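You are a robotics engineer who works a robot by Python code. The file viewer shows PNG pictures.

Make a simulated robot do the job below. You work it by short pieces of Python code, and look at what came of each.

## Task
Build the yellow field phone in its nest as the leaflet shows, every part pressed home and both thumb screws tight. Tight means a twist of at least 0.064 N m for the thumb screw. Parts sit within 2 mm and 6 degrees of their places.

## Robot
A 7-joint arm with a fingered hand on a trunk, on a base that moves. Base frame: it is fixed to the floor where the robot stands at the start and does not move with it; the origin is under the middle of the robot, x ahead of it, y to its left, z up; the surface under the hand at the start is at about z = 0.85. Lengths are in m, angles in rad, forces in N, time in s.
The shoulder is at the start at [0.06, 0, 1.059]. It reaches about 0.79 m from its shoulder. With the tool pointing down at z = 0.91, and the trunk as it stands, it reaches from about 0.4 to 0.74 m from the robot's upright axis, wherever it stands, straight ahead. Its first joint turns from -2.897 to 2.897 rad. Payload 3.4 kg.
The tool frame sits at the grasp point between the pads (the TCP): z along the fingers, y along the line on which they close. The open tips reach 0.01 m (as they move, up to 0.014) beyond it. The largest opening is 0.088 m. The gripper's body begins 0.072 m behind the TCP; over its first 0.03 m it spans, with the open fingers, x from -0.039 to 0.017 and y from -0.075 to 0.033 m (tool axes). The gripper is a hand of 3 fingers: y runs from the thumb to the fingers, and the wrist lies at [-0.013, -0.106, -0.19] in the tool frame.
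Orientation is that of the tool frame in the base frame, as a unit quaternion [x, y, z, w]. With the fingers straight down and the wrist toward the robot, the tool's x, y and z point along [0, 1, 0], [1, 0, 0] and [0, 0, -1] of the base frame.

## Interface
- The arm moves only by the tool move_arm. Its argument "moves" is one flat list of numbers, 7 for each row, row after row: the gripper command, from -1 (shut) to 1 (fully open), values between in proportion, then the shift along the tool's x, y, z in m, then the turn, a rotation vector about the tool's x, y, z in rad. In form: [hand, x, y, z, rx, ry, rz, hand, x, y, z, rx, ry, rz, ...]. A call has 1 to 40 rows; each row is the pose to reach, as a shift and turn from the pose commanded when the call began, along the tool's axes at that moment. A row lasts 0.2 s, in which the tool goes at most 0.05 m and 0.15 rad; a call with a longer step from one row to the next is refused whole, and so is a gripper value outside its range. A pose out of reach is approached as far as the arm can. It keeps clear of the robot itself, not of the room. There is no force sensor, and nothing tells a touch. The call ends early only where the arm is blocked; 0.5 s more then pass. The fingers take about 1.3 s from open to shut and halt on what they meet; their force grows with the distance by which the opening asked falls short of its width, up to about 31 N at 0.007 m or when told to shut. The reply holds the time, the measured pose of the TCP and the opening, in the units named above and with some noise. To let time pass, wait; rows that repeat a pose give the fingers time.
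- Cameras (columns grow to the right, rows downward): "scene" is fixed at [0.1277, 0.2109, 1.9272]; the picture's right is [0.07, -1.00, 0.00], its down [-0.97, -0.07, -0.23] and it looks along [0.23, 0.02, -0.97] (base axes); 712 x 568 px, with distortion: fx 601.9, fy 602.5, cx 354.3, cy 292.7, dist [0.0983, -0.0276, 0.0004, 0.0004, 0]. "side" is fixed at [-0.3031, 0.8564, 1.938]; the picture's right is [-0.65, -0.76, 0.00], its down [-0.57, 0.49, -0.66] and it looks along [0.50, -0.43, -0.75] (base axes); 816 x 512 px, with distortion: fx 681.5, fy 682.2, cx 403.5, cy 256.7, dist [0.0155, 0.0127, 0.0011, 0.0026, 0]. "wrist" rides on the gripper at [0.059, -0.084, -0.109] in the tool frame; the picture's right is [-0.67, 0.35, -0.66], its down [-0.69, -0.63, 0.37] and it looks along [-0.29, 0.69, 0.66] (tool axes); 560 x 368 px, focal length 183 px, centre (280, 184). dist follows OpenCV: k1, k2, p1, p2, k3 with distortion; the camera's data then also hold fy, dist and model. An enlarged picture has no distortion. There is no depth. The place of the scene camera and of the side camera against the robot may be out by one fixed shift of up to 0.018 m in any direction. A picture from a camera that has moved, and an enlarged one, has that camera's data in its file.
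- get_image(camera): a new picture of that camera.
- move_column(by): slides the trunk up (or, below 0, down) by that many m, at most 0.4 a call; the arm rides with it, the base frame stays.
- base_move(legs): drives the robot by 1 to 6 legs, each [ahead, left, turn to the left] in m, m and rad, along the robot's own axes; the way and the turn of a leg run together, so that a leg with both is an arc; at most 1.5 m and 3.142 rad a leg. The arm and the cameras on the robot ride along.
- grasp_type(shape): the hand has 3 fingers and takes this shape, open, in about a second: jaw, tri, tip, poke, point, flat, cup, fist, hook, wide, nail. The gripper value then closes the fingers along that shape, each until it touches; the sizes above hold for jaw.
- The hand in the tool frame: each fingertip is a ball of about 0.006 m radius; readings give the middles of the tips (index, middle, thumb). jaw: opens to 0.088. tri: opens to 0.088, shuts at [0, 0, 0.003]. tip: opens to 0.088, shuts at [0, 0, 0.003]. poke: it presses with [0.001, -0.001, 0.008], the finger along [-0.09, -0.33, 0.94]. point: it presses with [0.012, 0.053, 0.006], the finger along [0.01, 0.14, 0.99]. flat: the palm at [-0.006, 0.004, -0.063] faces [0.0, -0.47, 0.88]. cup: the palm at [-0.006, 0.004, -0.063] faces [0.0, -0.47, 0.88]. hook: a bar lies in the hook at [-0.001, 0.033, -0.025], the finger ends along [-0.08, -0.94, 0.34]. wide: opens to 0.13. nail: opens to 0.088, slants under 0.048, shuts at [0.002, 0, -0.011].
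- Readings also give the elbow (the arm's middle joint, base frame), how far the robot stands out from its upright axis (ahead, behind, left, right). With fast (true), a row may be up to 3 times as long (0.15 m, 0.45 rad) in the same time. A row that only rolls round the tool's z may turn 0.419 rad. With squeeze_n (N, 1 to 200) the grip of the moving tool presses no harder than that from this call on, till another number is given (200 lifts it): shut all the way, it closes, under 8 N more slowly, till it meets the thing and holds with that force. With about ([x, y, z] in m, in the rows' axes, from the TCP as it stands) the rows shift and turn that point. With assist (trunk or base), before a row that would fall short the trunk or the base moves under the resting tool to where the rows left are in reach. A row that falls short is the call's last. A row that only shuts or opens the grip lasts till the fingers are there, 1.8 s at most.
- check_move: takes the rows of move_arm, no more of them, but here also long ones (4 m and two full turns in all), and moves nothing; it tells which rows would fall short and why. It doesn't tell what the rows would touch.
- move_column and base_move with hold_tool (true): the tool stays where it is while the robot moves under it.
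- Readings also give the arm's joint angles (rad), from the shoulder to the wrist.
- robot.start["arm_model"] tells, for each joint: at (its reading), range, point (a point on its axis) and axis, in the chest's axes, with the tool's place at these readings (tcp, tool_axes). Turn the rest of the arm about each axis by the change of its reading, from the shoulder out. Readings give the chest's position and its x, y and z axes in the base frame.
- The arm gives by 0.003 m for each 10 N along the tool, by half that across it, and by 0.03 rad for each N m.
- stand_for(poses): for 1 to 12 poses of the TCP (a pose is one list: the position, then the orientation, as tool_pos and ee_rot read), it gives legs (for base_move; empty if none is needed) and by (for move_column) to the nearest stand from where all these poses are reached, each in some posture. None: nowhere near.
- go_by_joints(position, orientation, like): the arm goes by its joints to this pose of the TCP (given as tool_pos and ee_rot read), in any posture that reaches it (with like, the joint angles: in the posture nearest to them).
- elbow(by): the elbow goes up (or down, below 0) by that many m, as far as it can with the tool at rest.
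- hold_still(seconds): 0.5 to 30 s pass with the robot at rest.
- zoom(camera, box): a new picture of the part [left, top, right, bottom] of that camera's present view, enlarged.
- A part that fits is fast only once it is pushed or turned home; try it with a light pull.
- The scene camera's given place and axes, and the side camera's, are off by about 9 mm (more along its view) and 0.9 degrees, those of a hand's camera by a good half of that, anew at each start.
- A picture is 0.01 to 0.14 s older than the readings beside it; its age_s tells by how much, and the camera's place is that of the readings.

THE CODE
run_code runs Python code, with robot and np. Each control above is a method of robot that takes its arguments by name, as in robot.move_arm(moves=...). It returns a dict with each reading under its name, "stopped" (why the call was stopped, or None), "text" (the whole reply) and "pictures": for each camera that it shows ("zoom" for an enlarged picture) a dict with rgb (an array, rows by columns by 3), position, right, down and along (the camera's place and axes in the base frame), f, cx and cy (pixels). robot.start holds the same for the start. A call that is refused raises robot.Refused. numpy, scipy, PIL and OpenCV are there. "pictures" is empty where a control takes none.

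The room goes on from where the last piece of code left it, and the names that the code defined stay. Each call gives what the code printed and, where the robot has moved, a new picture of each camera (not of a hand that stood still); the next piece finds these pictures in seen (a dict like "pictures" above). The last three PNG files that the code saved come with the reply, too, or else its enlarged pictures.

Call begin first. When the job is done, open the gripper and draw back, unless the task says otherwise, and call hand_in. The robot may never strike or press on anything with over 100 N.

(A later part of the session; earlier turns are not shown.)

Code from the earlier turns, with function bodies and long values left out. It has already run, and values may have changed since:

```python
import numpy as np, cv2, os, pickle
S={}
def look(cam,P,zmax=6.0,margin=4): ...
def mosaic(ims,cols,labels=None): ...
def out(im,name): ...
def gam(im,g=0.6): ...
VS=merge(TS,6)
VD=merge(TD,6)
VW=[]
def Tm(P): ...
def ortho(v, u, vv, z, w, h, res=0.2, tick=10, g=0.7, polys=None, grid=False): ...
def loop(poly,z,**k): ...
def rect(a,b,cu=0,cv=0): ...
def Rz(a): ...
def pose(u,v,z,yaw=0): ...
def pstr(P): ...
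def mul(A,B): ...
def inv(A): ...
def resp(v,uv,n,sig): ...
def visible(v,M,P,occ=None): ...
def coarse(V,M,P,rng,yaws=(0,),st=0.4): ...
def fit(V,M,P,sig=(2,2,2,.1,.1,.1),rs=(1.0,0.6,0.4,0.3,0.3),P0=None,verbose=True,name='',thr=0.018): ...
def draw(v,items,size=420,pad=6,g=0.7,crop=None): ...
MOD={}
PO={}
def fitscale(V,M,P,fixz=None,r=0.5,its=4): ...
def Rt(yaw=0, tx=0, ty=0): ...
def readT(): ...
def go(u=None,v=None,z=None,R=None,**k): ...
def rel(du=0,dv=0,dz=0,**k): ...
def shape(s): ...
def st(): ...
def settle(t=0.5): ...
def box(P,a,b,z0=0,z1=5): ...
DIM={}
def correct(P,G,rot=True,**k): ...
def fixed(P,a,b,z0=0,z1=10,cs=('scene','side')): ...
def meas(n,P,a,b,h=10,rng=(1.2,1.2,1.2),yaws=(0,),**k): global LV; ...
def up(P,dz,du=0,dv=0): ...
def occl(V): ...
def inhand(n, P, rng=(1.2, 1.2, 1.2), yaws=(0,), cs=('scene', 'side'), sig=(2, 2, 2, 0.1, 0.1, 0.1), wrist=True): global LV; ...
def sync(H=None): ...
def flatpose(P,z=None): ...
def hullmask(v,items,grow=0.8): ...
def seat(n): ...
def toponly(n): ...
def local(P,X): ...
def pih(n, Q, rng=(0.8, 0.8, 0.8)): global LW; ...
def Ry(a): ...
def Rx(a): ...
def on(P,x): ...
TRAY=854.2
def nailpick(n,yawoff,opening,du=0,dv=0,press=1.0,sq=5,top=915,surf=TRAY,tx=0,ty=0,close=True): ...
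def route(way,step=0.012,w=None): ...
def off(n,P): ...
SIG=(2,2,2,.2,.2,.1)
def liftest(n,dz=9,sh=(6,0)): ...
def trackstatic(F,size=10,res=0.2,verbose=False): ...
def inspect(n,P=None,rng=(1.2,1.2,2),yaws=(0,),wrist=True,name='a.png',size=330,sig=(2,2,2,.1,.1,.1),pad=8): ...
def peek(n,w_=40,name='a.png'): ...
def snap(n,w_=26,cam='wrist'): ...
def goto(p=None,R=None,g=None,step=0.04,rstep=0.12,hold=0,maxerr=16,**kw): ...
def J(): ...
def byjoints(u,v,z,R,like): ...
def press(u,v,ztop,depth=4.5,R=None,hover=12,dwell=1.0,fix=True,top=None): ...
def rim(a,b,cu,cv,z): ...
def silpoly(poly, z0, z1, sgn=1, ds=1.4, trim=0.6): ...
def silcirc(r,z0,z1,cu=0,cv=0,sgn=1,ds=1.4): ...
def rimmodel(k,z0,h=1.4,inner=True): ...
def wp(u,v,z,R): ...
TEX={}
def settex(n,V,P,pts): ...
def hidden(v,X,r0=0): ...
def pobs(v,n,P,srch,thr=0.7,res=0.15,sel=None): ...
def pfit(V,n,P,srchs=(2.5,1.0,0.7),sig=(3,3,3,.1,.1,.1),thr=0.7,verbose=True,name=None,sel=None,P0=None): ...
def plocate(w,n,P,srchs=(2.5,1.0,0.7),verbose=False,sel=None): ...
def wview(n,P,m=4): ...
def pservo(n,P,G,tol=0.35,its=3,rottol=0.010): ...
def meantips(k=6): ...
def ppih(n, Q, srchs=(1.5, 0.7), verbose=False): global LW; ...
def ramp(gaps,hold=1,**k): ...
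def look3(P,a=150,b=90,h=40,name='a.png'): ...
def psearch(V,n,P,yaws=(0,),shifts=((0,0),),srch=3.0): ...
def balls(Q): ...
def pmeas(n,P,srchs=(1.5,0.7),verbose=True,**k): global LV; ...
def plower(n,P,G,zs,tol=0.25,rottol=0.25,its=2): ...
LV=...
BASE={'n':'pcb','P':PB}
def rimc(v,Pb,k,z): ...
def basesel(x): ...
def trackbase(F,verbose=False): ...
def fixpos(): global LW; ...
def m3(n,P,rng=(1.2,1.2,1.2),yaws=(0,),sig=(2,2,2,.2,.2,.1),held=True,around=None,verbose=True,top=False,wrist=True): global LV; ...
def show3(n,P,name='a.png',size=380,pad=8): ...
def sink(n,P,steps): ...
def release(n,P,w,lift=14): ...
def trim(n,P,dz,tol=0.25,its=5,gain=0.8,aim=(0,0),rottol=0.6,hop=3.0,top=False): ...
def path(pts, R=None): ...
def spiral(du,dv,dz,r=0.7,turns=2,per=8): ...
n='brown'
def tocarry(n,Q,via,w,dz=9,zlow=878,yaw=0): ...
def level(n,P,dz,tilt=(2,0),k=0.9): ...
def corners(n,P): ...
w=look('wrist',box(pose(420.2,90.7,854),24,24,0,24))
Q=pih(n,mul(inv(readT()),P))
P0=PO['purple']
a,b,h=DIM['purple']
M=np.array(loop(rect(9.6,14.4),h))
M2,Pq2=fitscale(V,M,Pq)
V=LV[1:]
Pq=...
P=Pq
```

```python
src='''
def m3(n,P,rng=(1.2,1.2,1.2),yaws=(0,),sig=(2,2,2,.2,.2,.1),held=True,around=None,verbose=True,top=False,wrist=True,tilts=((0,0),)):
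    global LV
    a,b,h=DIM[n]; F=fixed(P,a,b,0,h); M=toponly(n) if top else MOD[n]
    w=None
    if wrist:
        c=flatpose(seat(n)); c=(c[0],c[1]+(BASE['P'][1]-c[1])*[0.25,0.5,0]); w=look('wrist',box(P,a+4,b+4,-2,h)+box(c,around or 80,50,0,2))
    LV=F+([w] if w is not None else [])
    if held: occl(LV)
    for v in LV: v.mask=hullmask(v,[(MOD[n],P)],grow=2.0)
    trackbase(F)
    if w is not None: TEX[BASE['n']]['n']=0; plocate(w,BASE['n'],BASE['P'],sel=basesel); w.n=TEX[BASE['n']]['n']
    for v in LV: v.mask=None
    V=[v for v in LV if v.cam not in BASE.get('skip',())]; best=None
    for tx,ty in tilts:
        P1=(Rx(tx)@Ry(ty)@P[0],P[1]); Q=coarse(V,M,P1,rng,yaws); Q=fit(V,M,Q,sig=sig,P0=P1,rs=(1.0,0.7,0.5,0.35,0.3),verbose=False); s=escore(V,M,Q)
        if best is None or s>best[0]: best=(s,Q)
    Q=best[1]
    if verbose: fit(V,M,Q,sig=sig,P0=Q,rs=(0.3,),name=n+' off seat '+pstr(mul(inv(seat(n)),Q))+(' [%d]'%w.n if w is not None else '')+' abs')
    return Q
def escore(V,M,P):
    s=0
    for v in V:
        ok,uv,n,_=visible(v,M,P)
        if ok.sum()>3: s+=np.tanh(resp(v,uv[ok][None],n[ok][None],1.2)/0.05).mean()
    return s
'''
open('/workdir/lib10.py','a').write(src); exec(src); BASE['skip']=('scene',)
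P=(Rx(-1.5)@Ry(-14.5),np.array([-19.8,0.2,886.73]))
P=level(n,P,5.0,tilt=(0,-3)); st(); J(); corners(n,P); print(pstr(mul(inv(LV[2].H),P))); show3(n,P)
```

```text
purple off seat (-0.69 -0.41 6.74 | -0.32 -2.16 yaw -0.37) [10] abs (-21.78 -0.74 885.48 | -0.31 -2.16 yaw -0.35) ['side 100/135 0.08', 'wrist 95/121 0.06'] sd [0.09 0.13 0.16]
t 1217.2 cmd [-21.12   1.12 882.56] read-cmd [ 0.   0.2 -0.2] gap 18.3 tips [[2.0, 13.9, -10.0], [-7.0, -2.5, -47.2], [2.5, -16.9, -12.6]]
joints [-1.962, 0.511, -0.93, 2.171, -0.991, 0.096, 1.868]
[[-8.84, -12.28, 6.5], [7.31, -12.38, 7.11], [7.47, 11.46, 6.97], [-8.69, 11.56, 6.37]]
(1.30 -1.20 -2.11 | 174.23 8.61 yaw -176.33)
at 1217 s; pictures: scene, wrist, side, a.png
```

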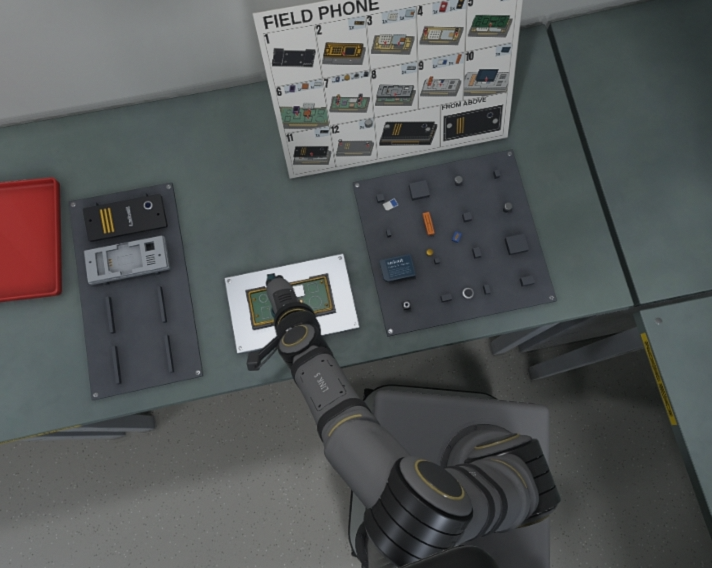

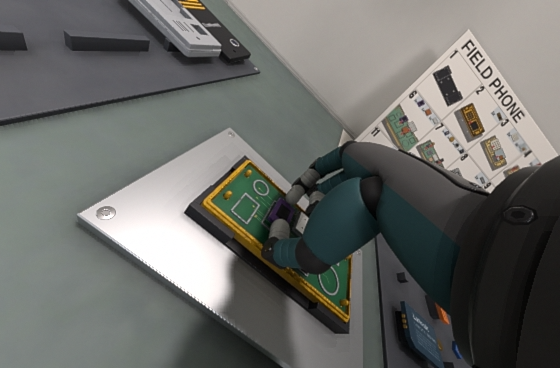

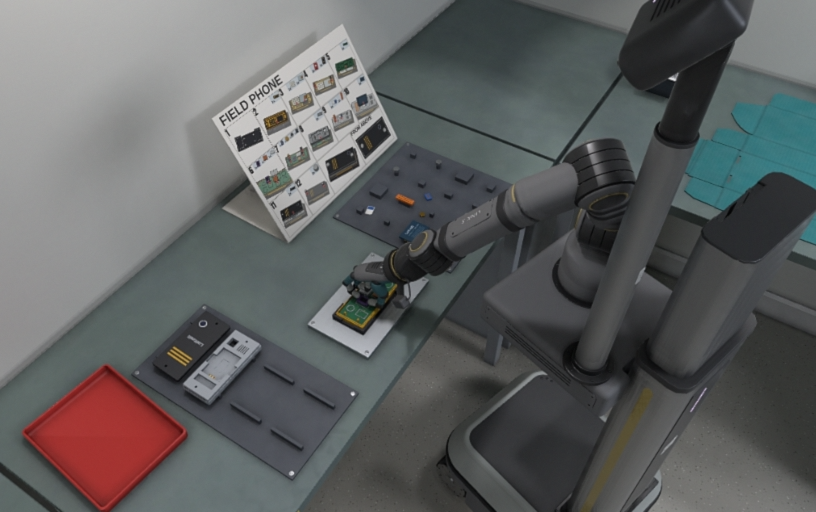

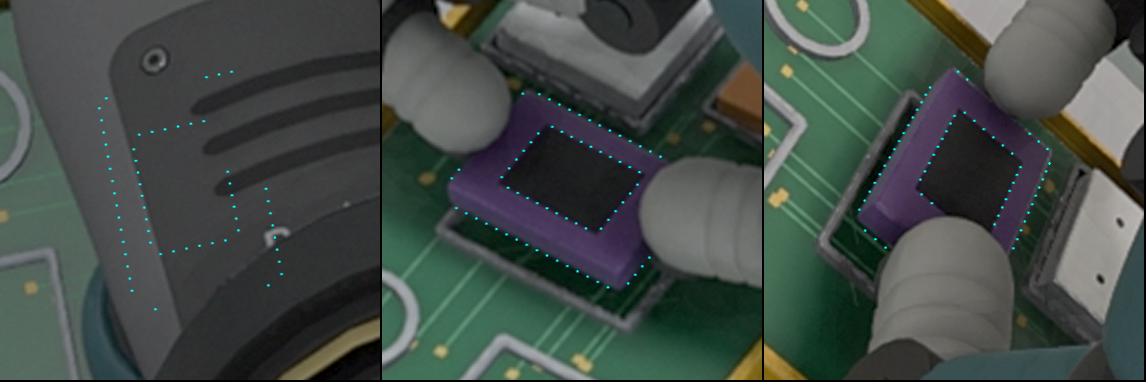

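```python
src='''
def insert(n,P,z1=2.7,zend=0.2,r=0.7,turns=3):
    e=off(n,P)[1]; rel(-e[0]*0.8,-e[1]*0.8,z1-e[2],step=0.001); settle(); P=m3(n,up(P,z1-e[2],-e[0]*0.8,-e[1]*0.8)); e=off(n,P)[1]; st()
    if max(abs(e[:2]))>1.6: print('too far off'); return P
    spiral(-e[0]*0.7,-e[1]*0.7,-min(3.2,e[2]-zend),r=r,turns=turns); st()
    P=m3(n,(P[0],seat(n)[1]+[0,0,0.6]),rng=(1.2,1.2,1.6),yaws=(-2,0,2)); corners(n,P); return P
'''
open('/workdir/lib10.py','a').write(src); exec(src)
P=insert(n,P); show3(n,P)
```

```text
purple off seat (-0.61 -1.00 2.53 | 2.42 -1.56 yaw -2.05) [10] abs (-21.70 -1.33 881.26 | 2.32 -1.51 yaw -2.11) ['side 93/147 0.10', 'wrist 75/135 0.08'] sd [0.1  0.13 0.17]
t 1219.1 cmd [-20.58   1.45 878.52] read-cmd [ 0.5  0.6 -0.2] gap 18.0 tips [[1.6, 14.5, -10.6], [-7.0, -2.5, -47.2], [1.2, -17.1, -11.3]]
t 1224.8 cmd [-20.15   2.15 876.19] read-cmd [0.8 0.4 1.2] gap 18.0 tips [[1.8, 15.3, -11.1], [-7.0, -2.5, -47.2], [2.9, -15.6, -12.1]]
purple off seat (0.58 0.32 0.74 | 2.13 -0.71 yaw 0.72) [10] abs (-20.23 0.63 879.45 | 2.17 -0.69 yaw 0.65) ['side 63/139 0.15', 'wrist 102/123 0.09'] sd [0.1  0.15 0.19]
[[-7.34, -11.69, 0.2], [8.82, -11.49, 0.4], [8.51, 12.33, 1.29], [-7.65, 12.13, 1.08]]
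at 1225 s; pictures: scene, wrist, side, a.png
```

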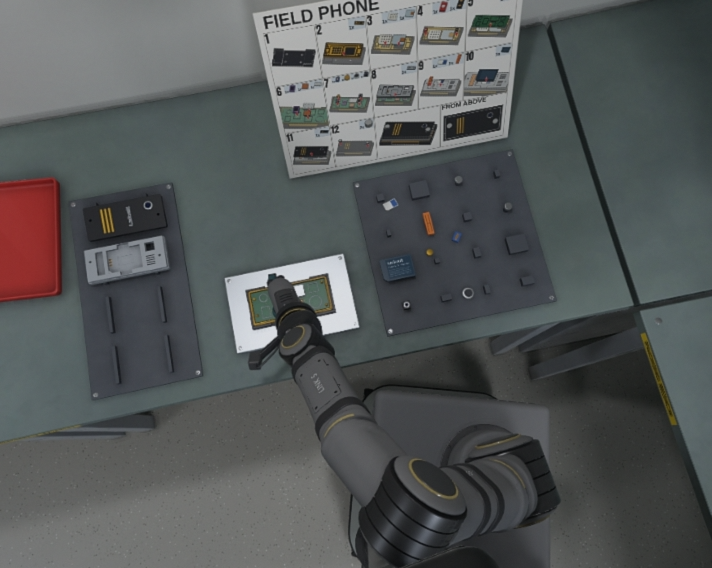

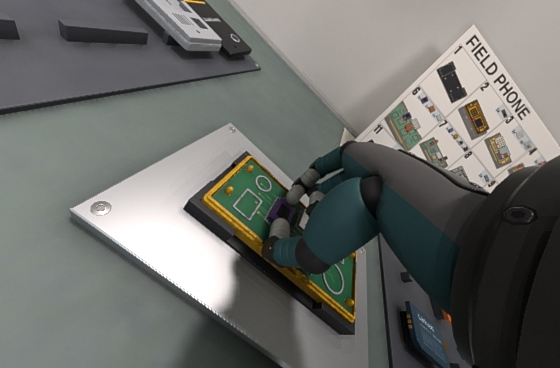

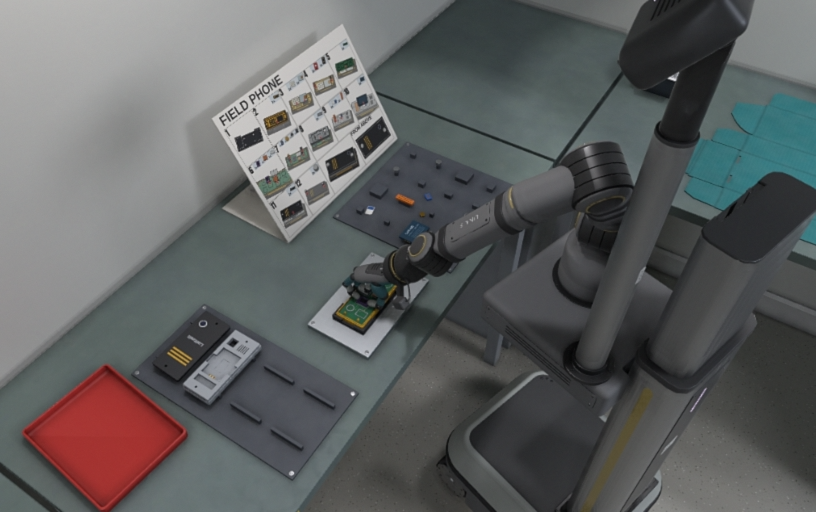

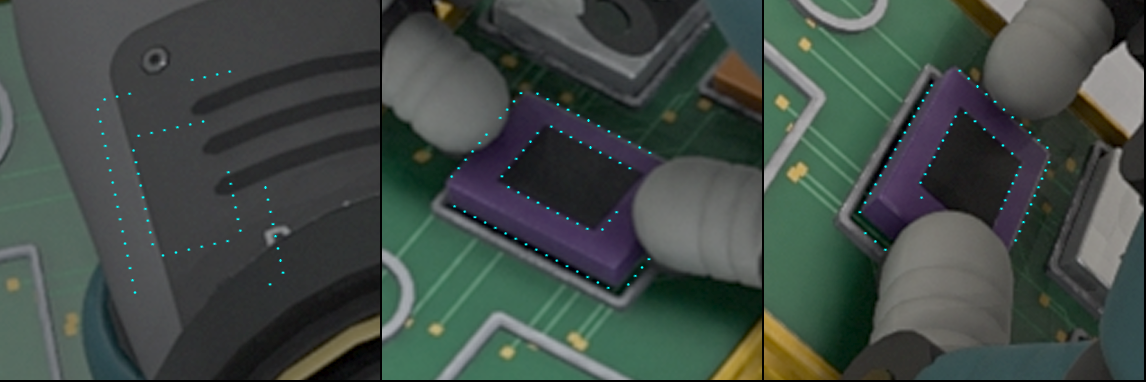

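```python
spiral(-0.6,-0.5,-0.9,r=0.6,turns=2); st(); P=m3(n,up(P,-0.7,-0.4,-0.3),rng=(1.2,1.2,1.2)); corners(n,P); show3(n,P)
```

```text
t 1228.8 cmd [-20.75   1.65 875.29] read-cmd [ 0.9 -0.4  1.9] gap 18.4 tips [[2.6, 15.6, -10.3], [-7.0, -2.5, -47.2], [2.9, -15.6, -12.1]]
purple off seat (0.29 0.07 0.55 | -0.35 -0.55 yaw 1.38) [10] abs (-20.83 0.09 879.30 | -0.39 -0.56 yaw 1.38) ['side 76/139 0.12', 'wrist 87/127 0.07'] sd [0.11 0.16 0.2 ]
[[-7.51, -12.04, 0.55], [8.66, -11.65, 0.7], [8.08, 12.18, 0.56], [-8.08, 11.79, 0.4]]
at 1229 s; pictures: scene, wrist, side, a.png
```

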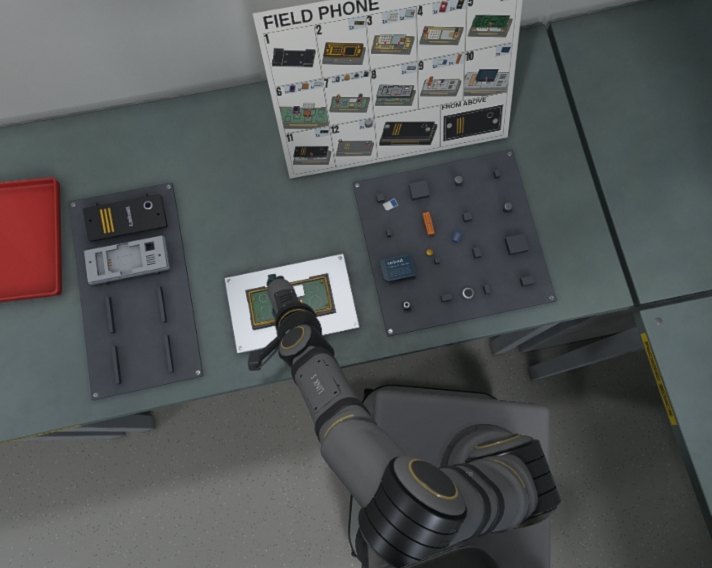

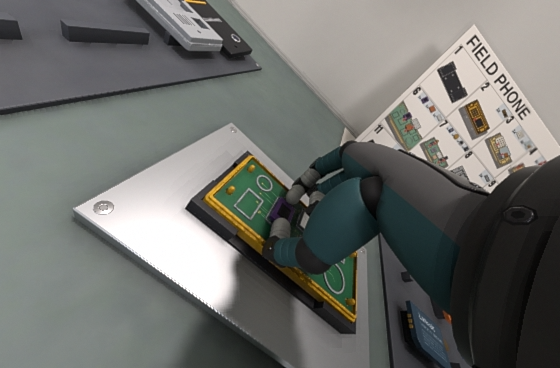

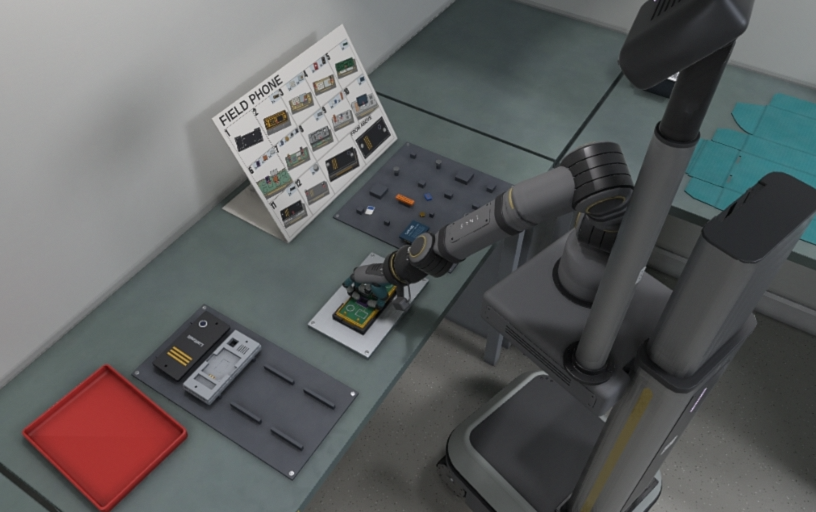

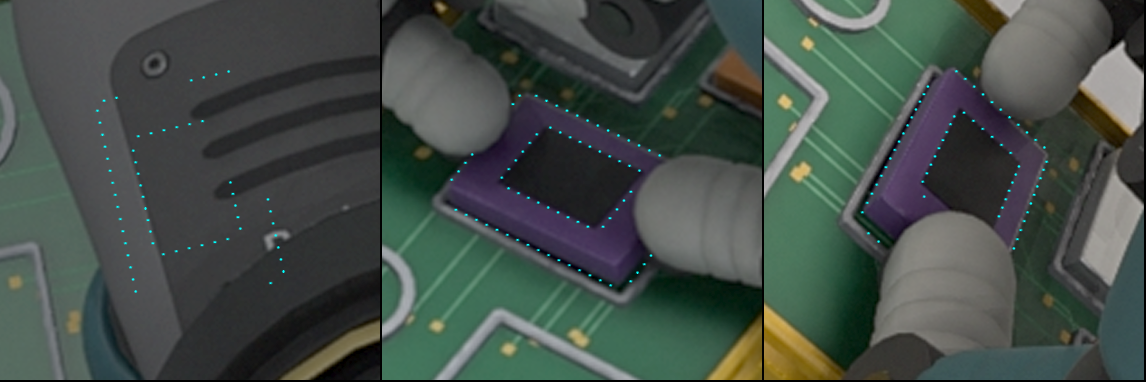

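```python
G=(Rz(np.radians(-1.6))@P[0],P[1]+[0,0,2.2]); P=correct(P,G,step=0.001); P=m3(n,up(P,-1),rng=(1.2,1.2,1.6),yaws=(-1.5,0,1.5)); st(); show3(n,P,'b.png')
e=off(n,P)[1]
spiral(-e[0]*0.6,-e[1]*0.6,-2.0,r=0.7,turns=3); st(); P=m3(n,(P[0],seat(n)[1]+[0,0,0.3]),rng=(1.2,1.2,1.2),yaws=(-1.5,0,1.5)); corners(n,P); show3(n,P)
```

```text
purple off seat (0.13 0.02 1.55 | -1.52 0.40 yaw -1.93) [11] abs (-20.95 0.04 880.19 | -1.21 0.33 yaw -1.38) ['side 83/140 0.11', 'wrist 98/141 0.10'] sd [0.11 0.16 0.19]
t 1230.3 cmd [-20.71   1.65 877.49] read-cmd [-0.1  0.1  0.2] gap 18.1 tips [[2.4, 14.4, -11.0], [-7.0, -2.5, -47.2], [2.1, -17.2, -10.8]]
t 1235.9 cmd [-20.79   1.64 875.49] read-cmd [ 1.  -0.3  1.2] gap 18.3 tips [[1.8, 15.4, -9.8], [-7.0, -2.5, -47.2], [1.6, -15.8, -12.4]]
purple off seat (-0.32 -0.75 1.33 | -2.56 0.16 yaw -2.12) [9] abs (-21.36 -0.72 880.11 | -2.70 0.22 yaw -2.15) ['side 86/139 0.10', 'wrist 69/125 0.13'] sd [0.11 0.16 0.2 ]
[[-8.84, -12.35, 1.88], [7.32, -12.95, 1.84], [8.19, 10.85, 0.78], [-7.96, 11.45, 0.82]]
at 1236 s; pictures: scene, wrist, side, b.png, a.png
```

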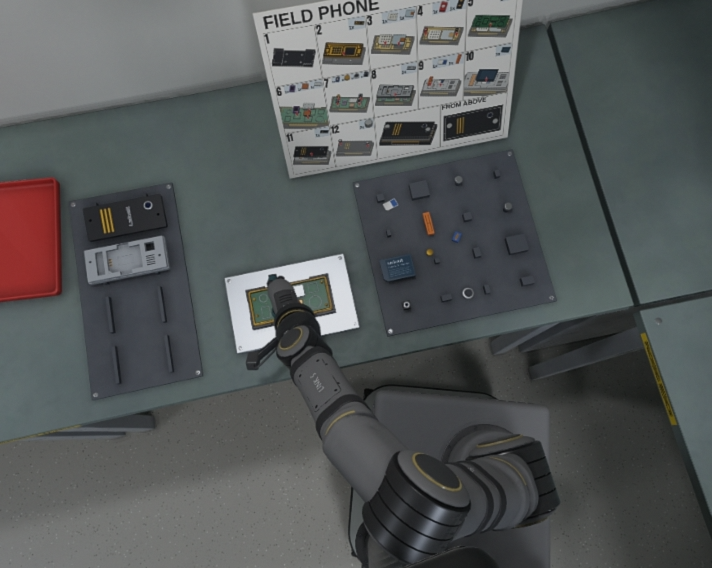

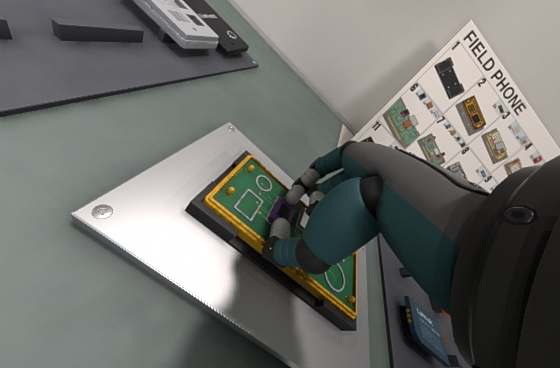

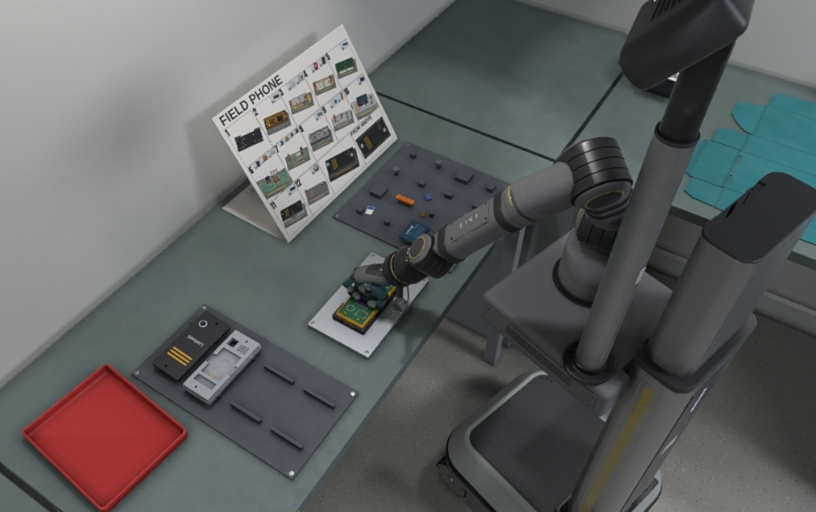

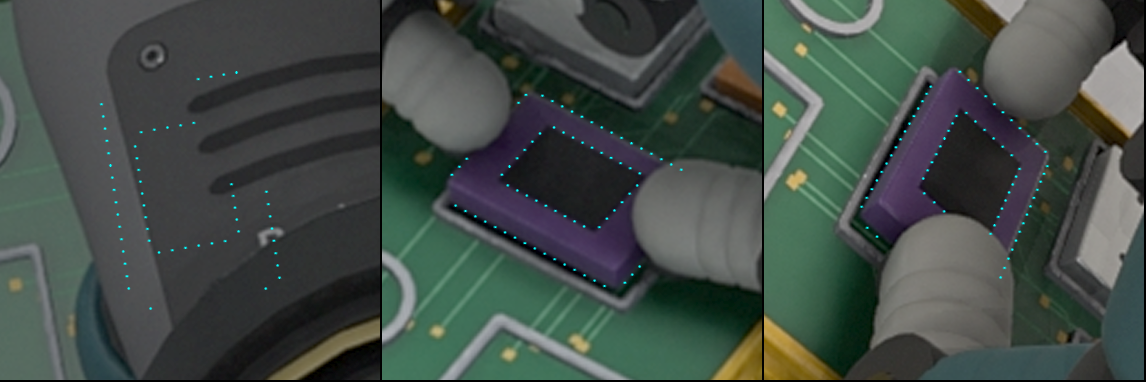

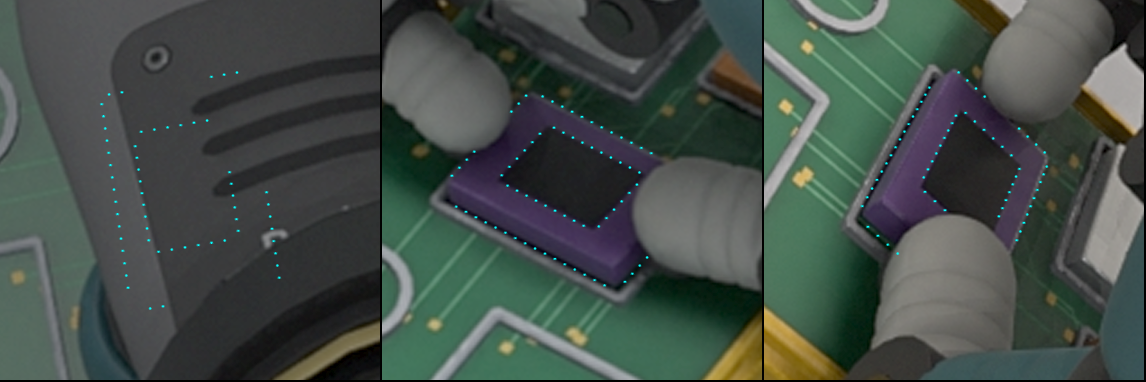

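```python
release(n,P,24); BASE['skip']=()
route([((-20,0,930),Rt(0)),((130,10,950),Rt(0)),((130,10,950),Rt(45))],step=0.03); J()
route([((130,20,950),Rt(90)),((25,55,915),Rt(90))],step=0.03); J()
P=inspect(n,name='a.png',size=380); corners(n,P)
```

```text
t 1237.9 cmd [-20.79   1.64 875.49] read-cmd [1.2 0.  1.4] gap 28.2 tips [[2.2, 19.2, -9.8], [-7.0, -2.5, -47.2], [1.2, -21.3, -12.1]]
joints [-2.093, -0.456, -1.506, 2.264, -0.286, 0.36, -0.375]
joints [-2.864, -1.038, -1.85, 1.656, -0.527, 0.813, -0.908]
purple off seat (-0.14 0.35 -0.52 | 0.69 0.27 yaw -0.16) [18] abs (-21.10 0.39 878.21 | 0.71 0.26 yaw -0.10) ['scene 40/62 0.10', 'side 58/62 0.05', 'wrist 62/62 0.03'] sd [0.06 0.07 0.06]
[[-8.25, -11.54, -0.63], [7.91, -11.59, -0.7], [7.98, 12.25, -0.42], [-8.18, 12.3, -0.34]]
at 1252 s; pictures: scene, wrist, side, a.png
```

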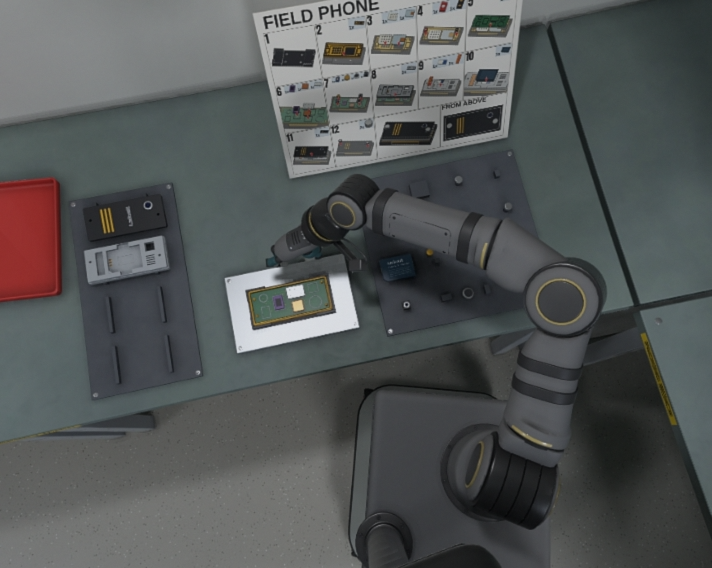

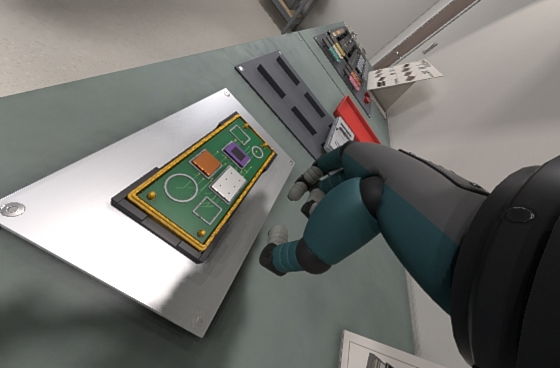

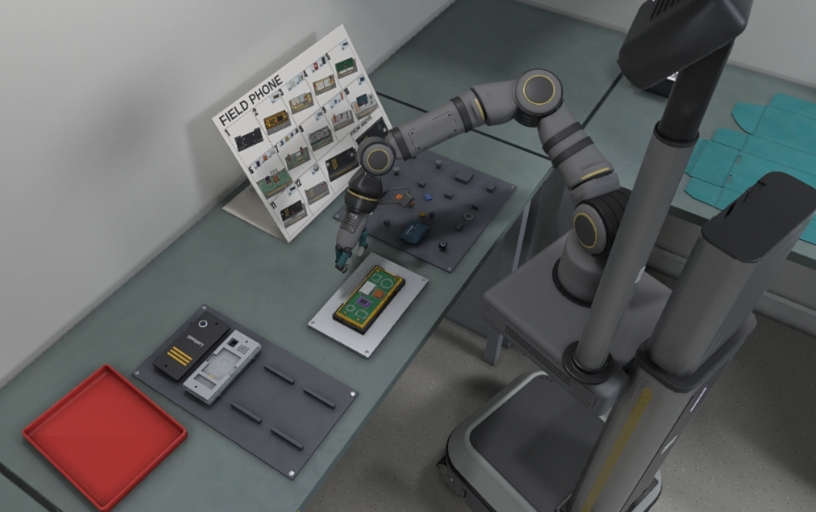

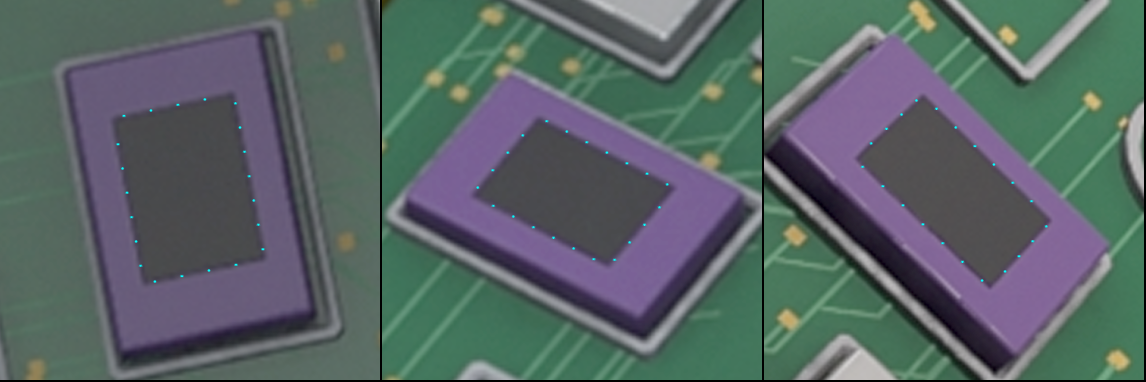

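```python
BASE['placed']=['shield','brown','purple']
src='''
def good90():
    sync(); route([((120,40,990),Rt(90)),((130,-10,1010),Rt(30))],step=0.035)
    byjoints(20,-10,1000,Rt(90),(0.28,0.94,1.27,1.665,-0.4,0.82,-0.95))
def parkv(): go(z=max(915,Tm(S['cp'])[2]),step=0.01); go(25,55,915,Rt(90),step=0.025); settle()
def pressp(n,depth=5.5,du=2.0,dv=0,top=905):
    c=on(seat(n),(0,0,DIM[n][2]-0.3)); press(c[0]+du,c[1]+dv,c[2],depth=depth,top=top)
'''
open('/workdir/lib10.py','a').write(src); exec(src)
good90(); shape('poke'); go(0,0,925,step=0.025)
for k in ('purple','brown','shield'): pressp(k)
parkv()
for k in ('purple','brown','shield'): inspect(k,name=None)
F=fixed(BASE['P'],150,74,-2,10); out(np.vstack([ortho(v,0,0,881,156,76,0.15) for v in F]),'a.png')
```

```text
joints [0.49, 0.744, 1.515, 1.857, -0.278, 0.84, -0.871]
t 1261.4 cmd [  20.  -10. 1000.] read-cmd [-0.7  0.8  1. ] gap 27.4 tips [[0.8, 19.2, -10.0], [-6.8, -2.7, -40.5], [0.8, -21.1, -11.8]]
  corr [-0.4 -0.6 -0.3]
  press give 6.3 ball [-20.1  -0.6 888.9] tip [-18.5  -1.9 889.3]
  corr [-0.2 -0.5 -0.6]
  press give 2.0 ball [ 10.8 -12.6 885. ] tip [ 19.8 -15.4 889.7]
  corr [ 0.1  0.4 -0.1]
  press give 6.5 ball [ 13.6  14.  889. ] tip [ 13.7  14.4 889. ]
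purple off seat (0.14 0.05 -0.41 | 0.50 0.35 yaw -0.11) [16] abs (-20.19 0.55 878.32 | 0.53 0.35 yaw -0.10) ['scene 46/62 0.12', 'side 59/62 0.05', 'wrist 62/62 0.03'] sd [0.06 0.07 0.06]
brown off seat (-0.01 -0.35 -0.20 | -2.03 -0.10 yaw 0.70) [19] abs (11.62 -12.85 878.54 | -2.10 -0.14 yaw 0.71) ['scene 25/92 0.25', 'side 71/92 0.07', 'wrist 67/92 0.09'] sd [0.05 0.05 0.07]
shield off seat (-0.03 0.08 -0.49 | 0.18 -0.25 yaw 0.12) [17] abs (11.58 13.52 878.24 | 0.13 -0.24 yaw 0.14) ['scene 47/132 0.21', 'side 95/132 0.07', 'wrist 90/132 0.06'] sd [0.04 0.05 0.05]
at 1293 s; pictures: scene, wrist, side, a.png
```

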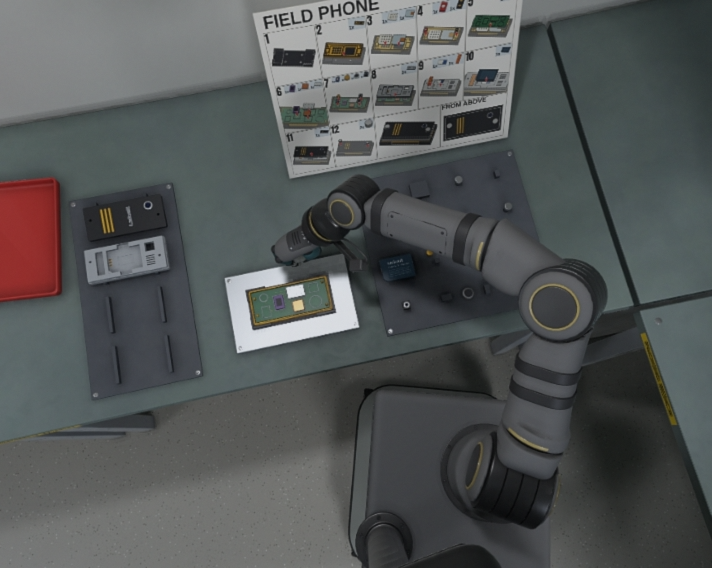

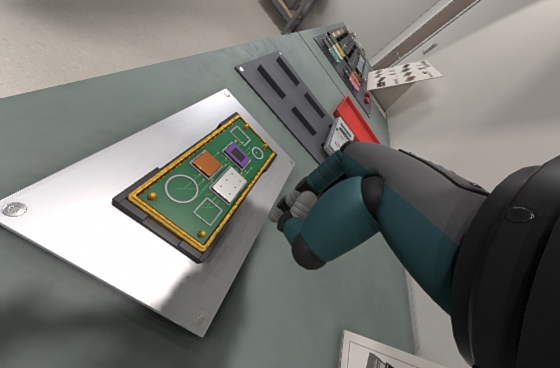

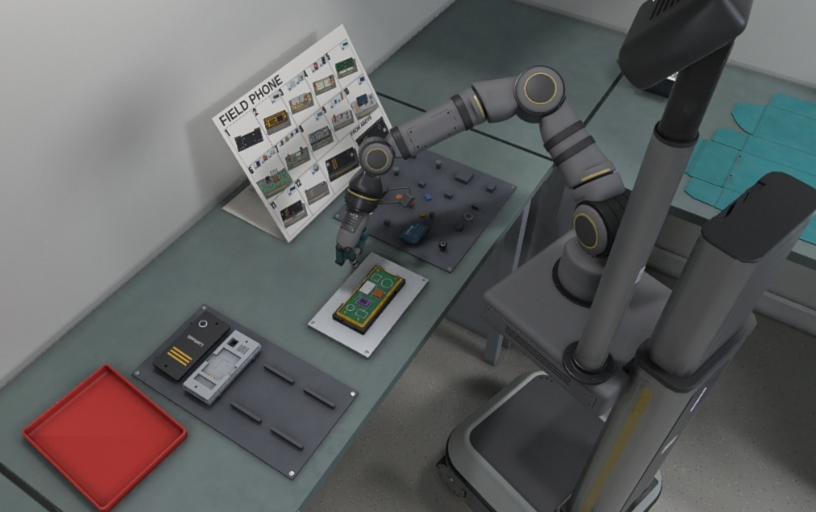

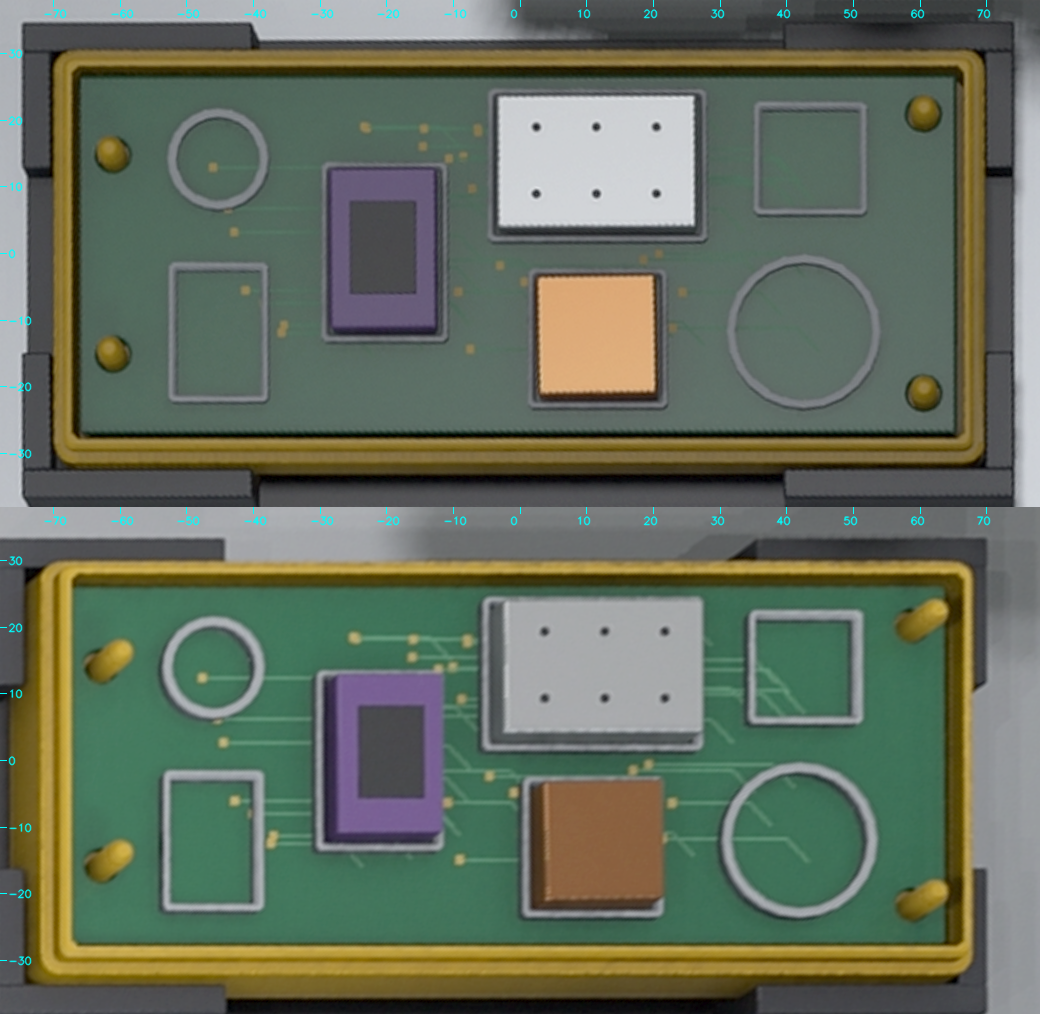

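```python
n='blue'; shape('nail')
PO[n]=flatpose(meas(n,PO[n],12,18,5,rng=(0.8,0.8,0),sig=(1,1,.02,.002,.002,.05)),TRAY)
print(len(MOD[n]),len(toponly(n))); out(mosaic([draw(v,[(MOD[n],PO[n])],size=300,pad=4) for v in LV+VW[:2]],4),'a.png')
route([((200,60,930),Rt(75)),((319,58,925),Rt(53))],step=0.035); J()
nailpick(n,90,19,close=False)
w=look('wrist',box(PO[n],90,60,0,15)); out(gam(w.rgb,0.7),'b.png')
```

```text
blue (319.17 58.47 854.20 | 0.01 -0.01 yaw -36.44) ['scene 1/101 0.31', 'side 81/129 0.11'] sd [0.08 0.08 0.02]
172 76
joints [1.143, 0.819, 1.309, 1.916, -0.264, 0.726, -1.086]
servo 1 d=[-0.05  0.19 -0.54] rot(mrad)=[ 0.5 -4.1 -2.7]
servo 2 d=[-0.02 -0.5   0.28] rot(mrad)=[ 2.5 -2.4 -1.2]
t 1306.6 cmd [319.7   60.48 852.93] read-cmd [-1.2 -0.9  0.4] gap 19.5 tips [[1.9, 15.4, -10.8], [-6.7, -3.1, -39.4], [2.0, -15.8, -12.3]]
t 1308.0 cmd [319.7   60.48 848.15] read-cmd [-1.   0.2  2.1] gap 19.8 tips [[1.9, 15.4, -10.8], [-6.7, -3.1, -39.4], [2.0, -15.8, -12.3]]
at 1308 s; pictures: scene, wrist, side, a.png, b.png
```

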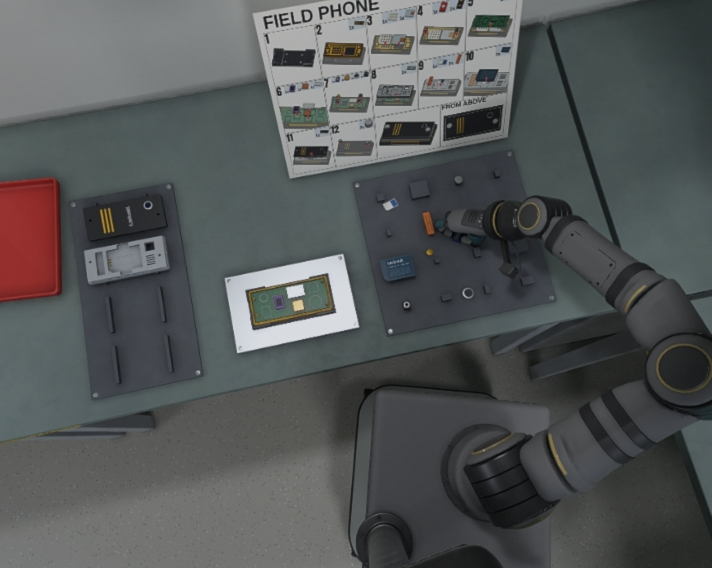

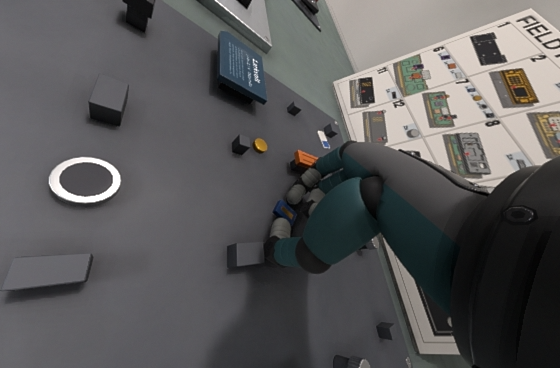

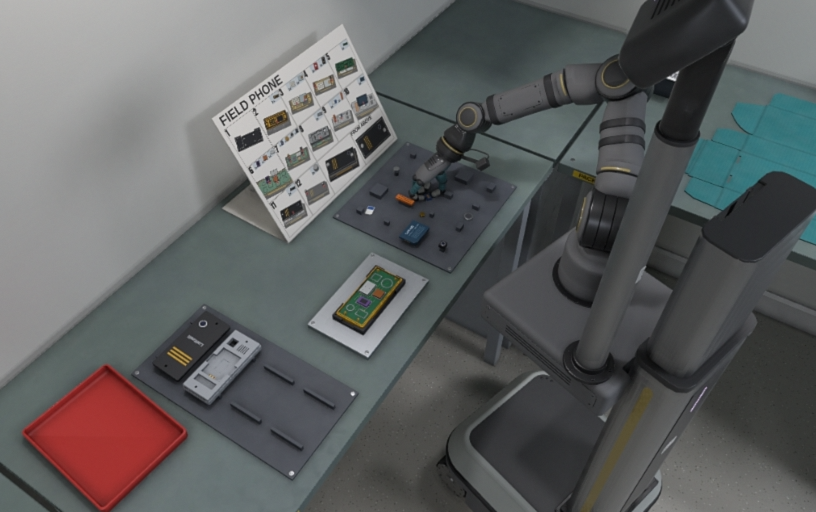

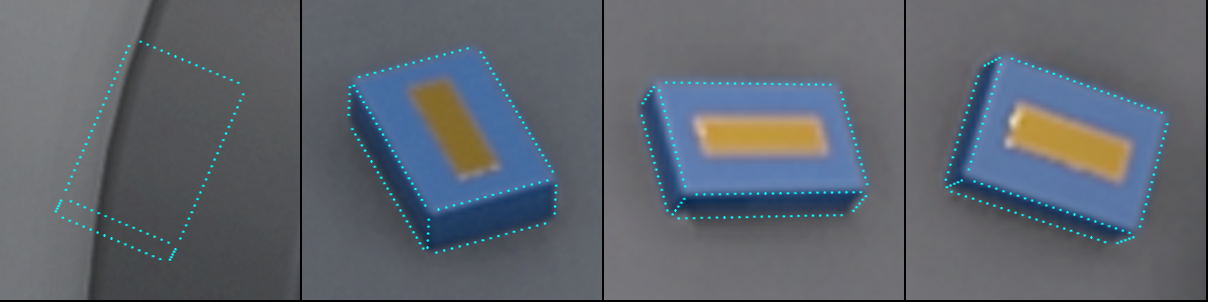

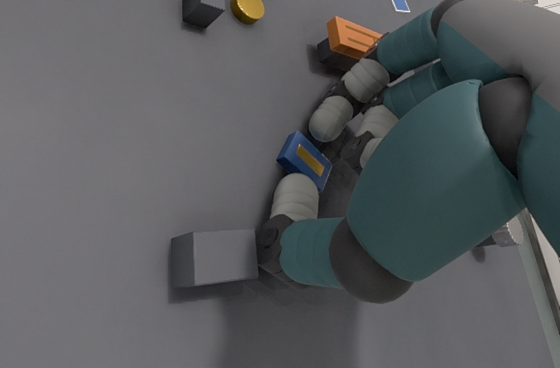

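```python
def adddecal(n,M,V):
    P0=PO[n]; M=np.array(M); Pq=fit(V,M,P0,sig=(1,1,1,.002,.002,.01),name='decal'); M2,Pq2=fitscale(V,M,Pq); d=local(P0,Pq2[1]); print(M2[:,:3].min(0),M2[:,:3].max(0),d)
    M2[:,:3]+=d; MOD[n]=np.vstack([MOD[n],M2])
adddecal('blue',loop(rect(4,12),DIM['blue'][2]),[VS,VD,VW[0],VW[1]])
goto(g=-1,hold=1,squeeze_n=5); settle(); st()
Q=liftest(n,dz=9,sh=(2.4,3.2)); print(pstr(Q))
```

```text
decal (318.86 58.24 854.61 | 0.00 0.01 yaw -36.41) ['scene 33/38 0.05', 'side 20/38 0.15', 'wrist 31/38 0.08', 'wrist 30/38 0.11'] sd [0.06 0.09 0.12]
[-2.0245 -6.1233  5.1065] [2.0245 6.1233 5.1065] [-0.1228 -0.3499  0.4098]
t 1309.6 cmd [319.7   60.48 848.15] read-cmd [0.5 0.1 2.6] gap 9.6 tips [[3.6, 9.8, -10.9], [-6.8, -3.9, -46.6], [1.8, -11.3, -12.0]]
t 1313.1 cmd [319.7   60.48 857.15] read-cmd [-1.6 -1.   0.1] gap 5.8 tips [[2.6, 8.1, -9.9], [-6.7, -2.1, -47.6], [2.9, -11.6, -11.4]]
blue (319.45 57.48 859.29 | 9.33 10.20 yaw -37.94) ['scene 60/127 0.11', 'side 66/116 0.11'] sd [0.12 0.11 0.15]
  wrist (319.70 56.67 858.53 | 5.60 9.85 yaw -39.53) ['wrist 62/91 0.04'] sd [0.21 0.47 0.5 ]
tips in part [[-10.8, -1.1, 6.2], [8.3, 0.1, 10.9]]
shift [-0.28 -1.13  0.16] turn [ 2.2 -0.3 -3. ]
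t 1317.8 cmd [319.7   60.48 857.15] read-cmd [-1.1 -0.5 -0.9] gap 5.7 tips [[2.6, 8.1, -9.9], [-6.7, -2.1, -47.6], [2.5, -12.2, -10.7]]
blue (320.75 58.24 858.98 | 15.44 7.33 yaw -31.66) ['scene 54/110 0.13', 'side 67/120 0.11'] sd [0.13 0.12 0.15]
  wrist (319.59 57.73 858.88 | 10.26 7.99 yaw -32.46) ['wrist 79/108 0.05'] sd [0.19 0.43 0.44]
tips in part [[-11.9, -0.0, 5.9], [8.1, -0.6, 9.7]]
(1.19 -2.78 -1.94 | -174.46 -7.45 yaw -89.85)
at 1318 s; pictures: scene, wrist, side, a.png
```

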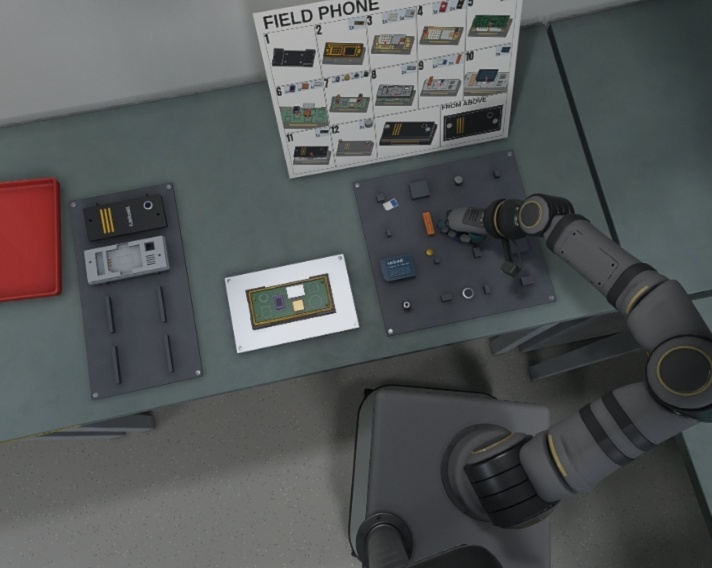

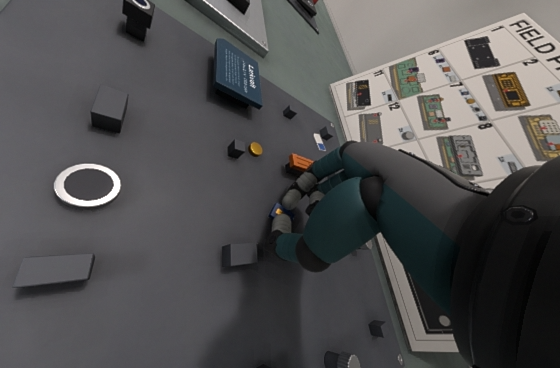

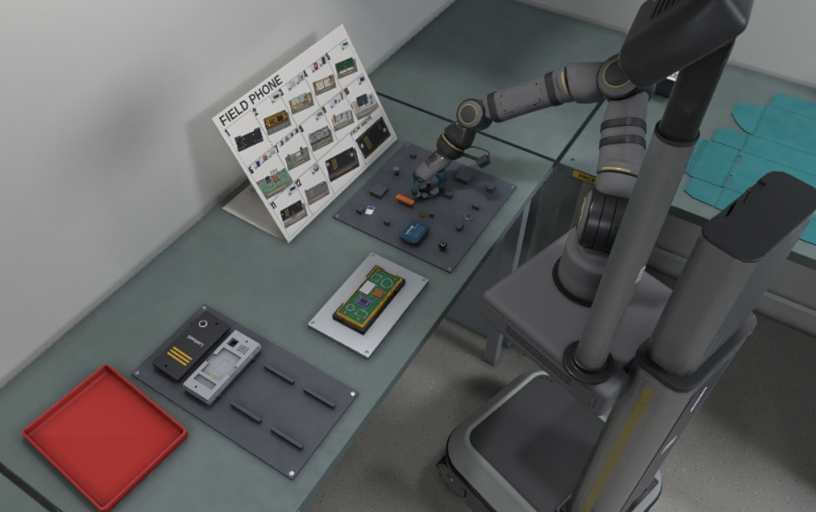

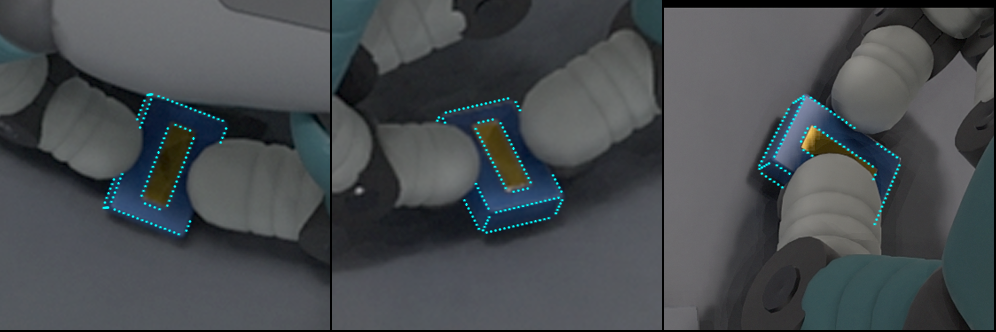

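```python
P=tocarry(n,Q,[(290,45),(235,55),(130,0)],3.5,zlow=878,dz=9); corners(n,P); show3(n,P,'b.png')
P=level(n,P,5.5,tilt=(2,0)); st(); corners(n,P); show3(n,P)
```

```text
t 1329.7 cmd [-47.89 -10.62 886.35] read-cmd [ 0.4  0.2 -0.4] gap 6.0 tips [[2.6, 8.1, -9.9], [-6.7, -2.1, -47.6], [2.0, -11.7, -10.0]]
joints [-0.061, 0.895, 1.077, 1.679, -0.41, 0.738, -0.724]
shift [-0.35  0.06  0.23] turn [ 1.2 -2.3 -2.1]
blue off seat (-1.26 0.70 8.57 | 5.63 1.52 yaw 5.13) [7] abs (-46.65 -10.99 887.30 | 5.68 1.55 yaw 5.33) ['scene 38/109 0.19', 'side 44/115 0.20', 'wrist 34/99 0.17'] sd [0.13 0.07 0.1 ]
[[-6.39, -8.58, 7.86], [5.4, -7.52, 7.55], [3.87, 9.99, 9.28], [-7.92, 8.93, 9.6]]
blue off seat (-0.13 -0.29 6.30 | 5.48 -0.23 yaw -0.72) [7] abs (-45.48 -11.82 885.05 | 5.59 -0.41 yaw -0.80) ['scene 25/79 0.16', 'side 54/121 0.15', 'wrist 37/105 0.16'] sd [0.11 0.07 0.1 ]
t 1331.3 cmd [-46.57 -11.28 883.22] read-cmd [-1.  -0.7 -0. ] gap 6.1 tips [[2.6, 8.1, -9.9], [-6.7, -2.1, -47.6], [2.0, -11.7, -10.0]]
[[-6.16, -9.01, 5.44], [5.68, -9.16, 5.48], [5.89, 8.42, 7.17], [-5.95, 8.57, 7.12]]
at 1331 s; pictures: scene, wrist, side, b.png, a.png
```

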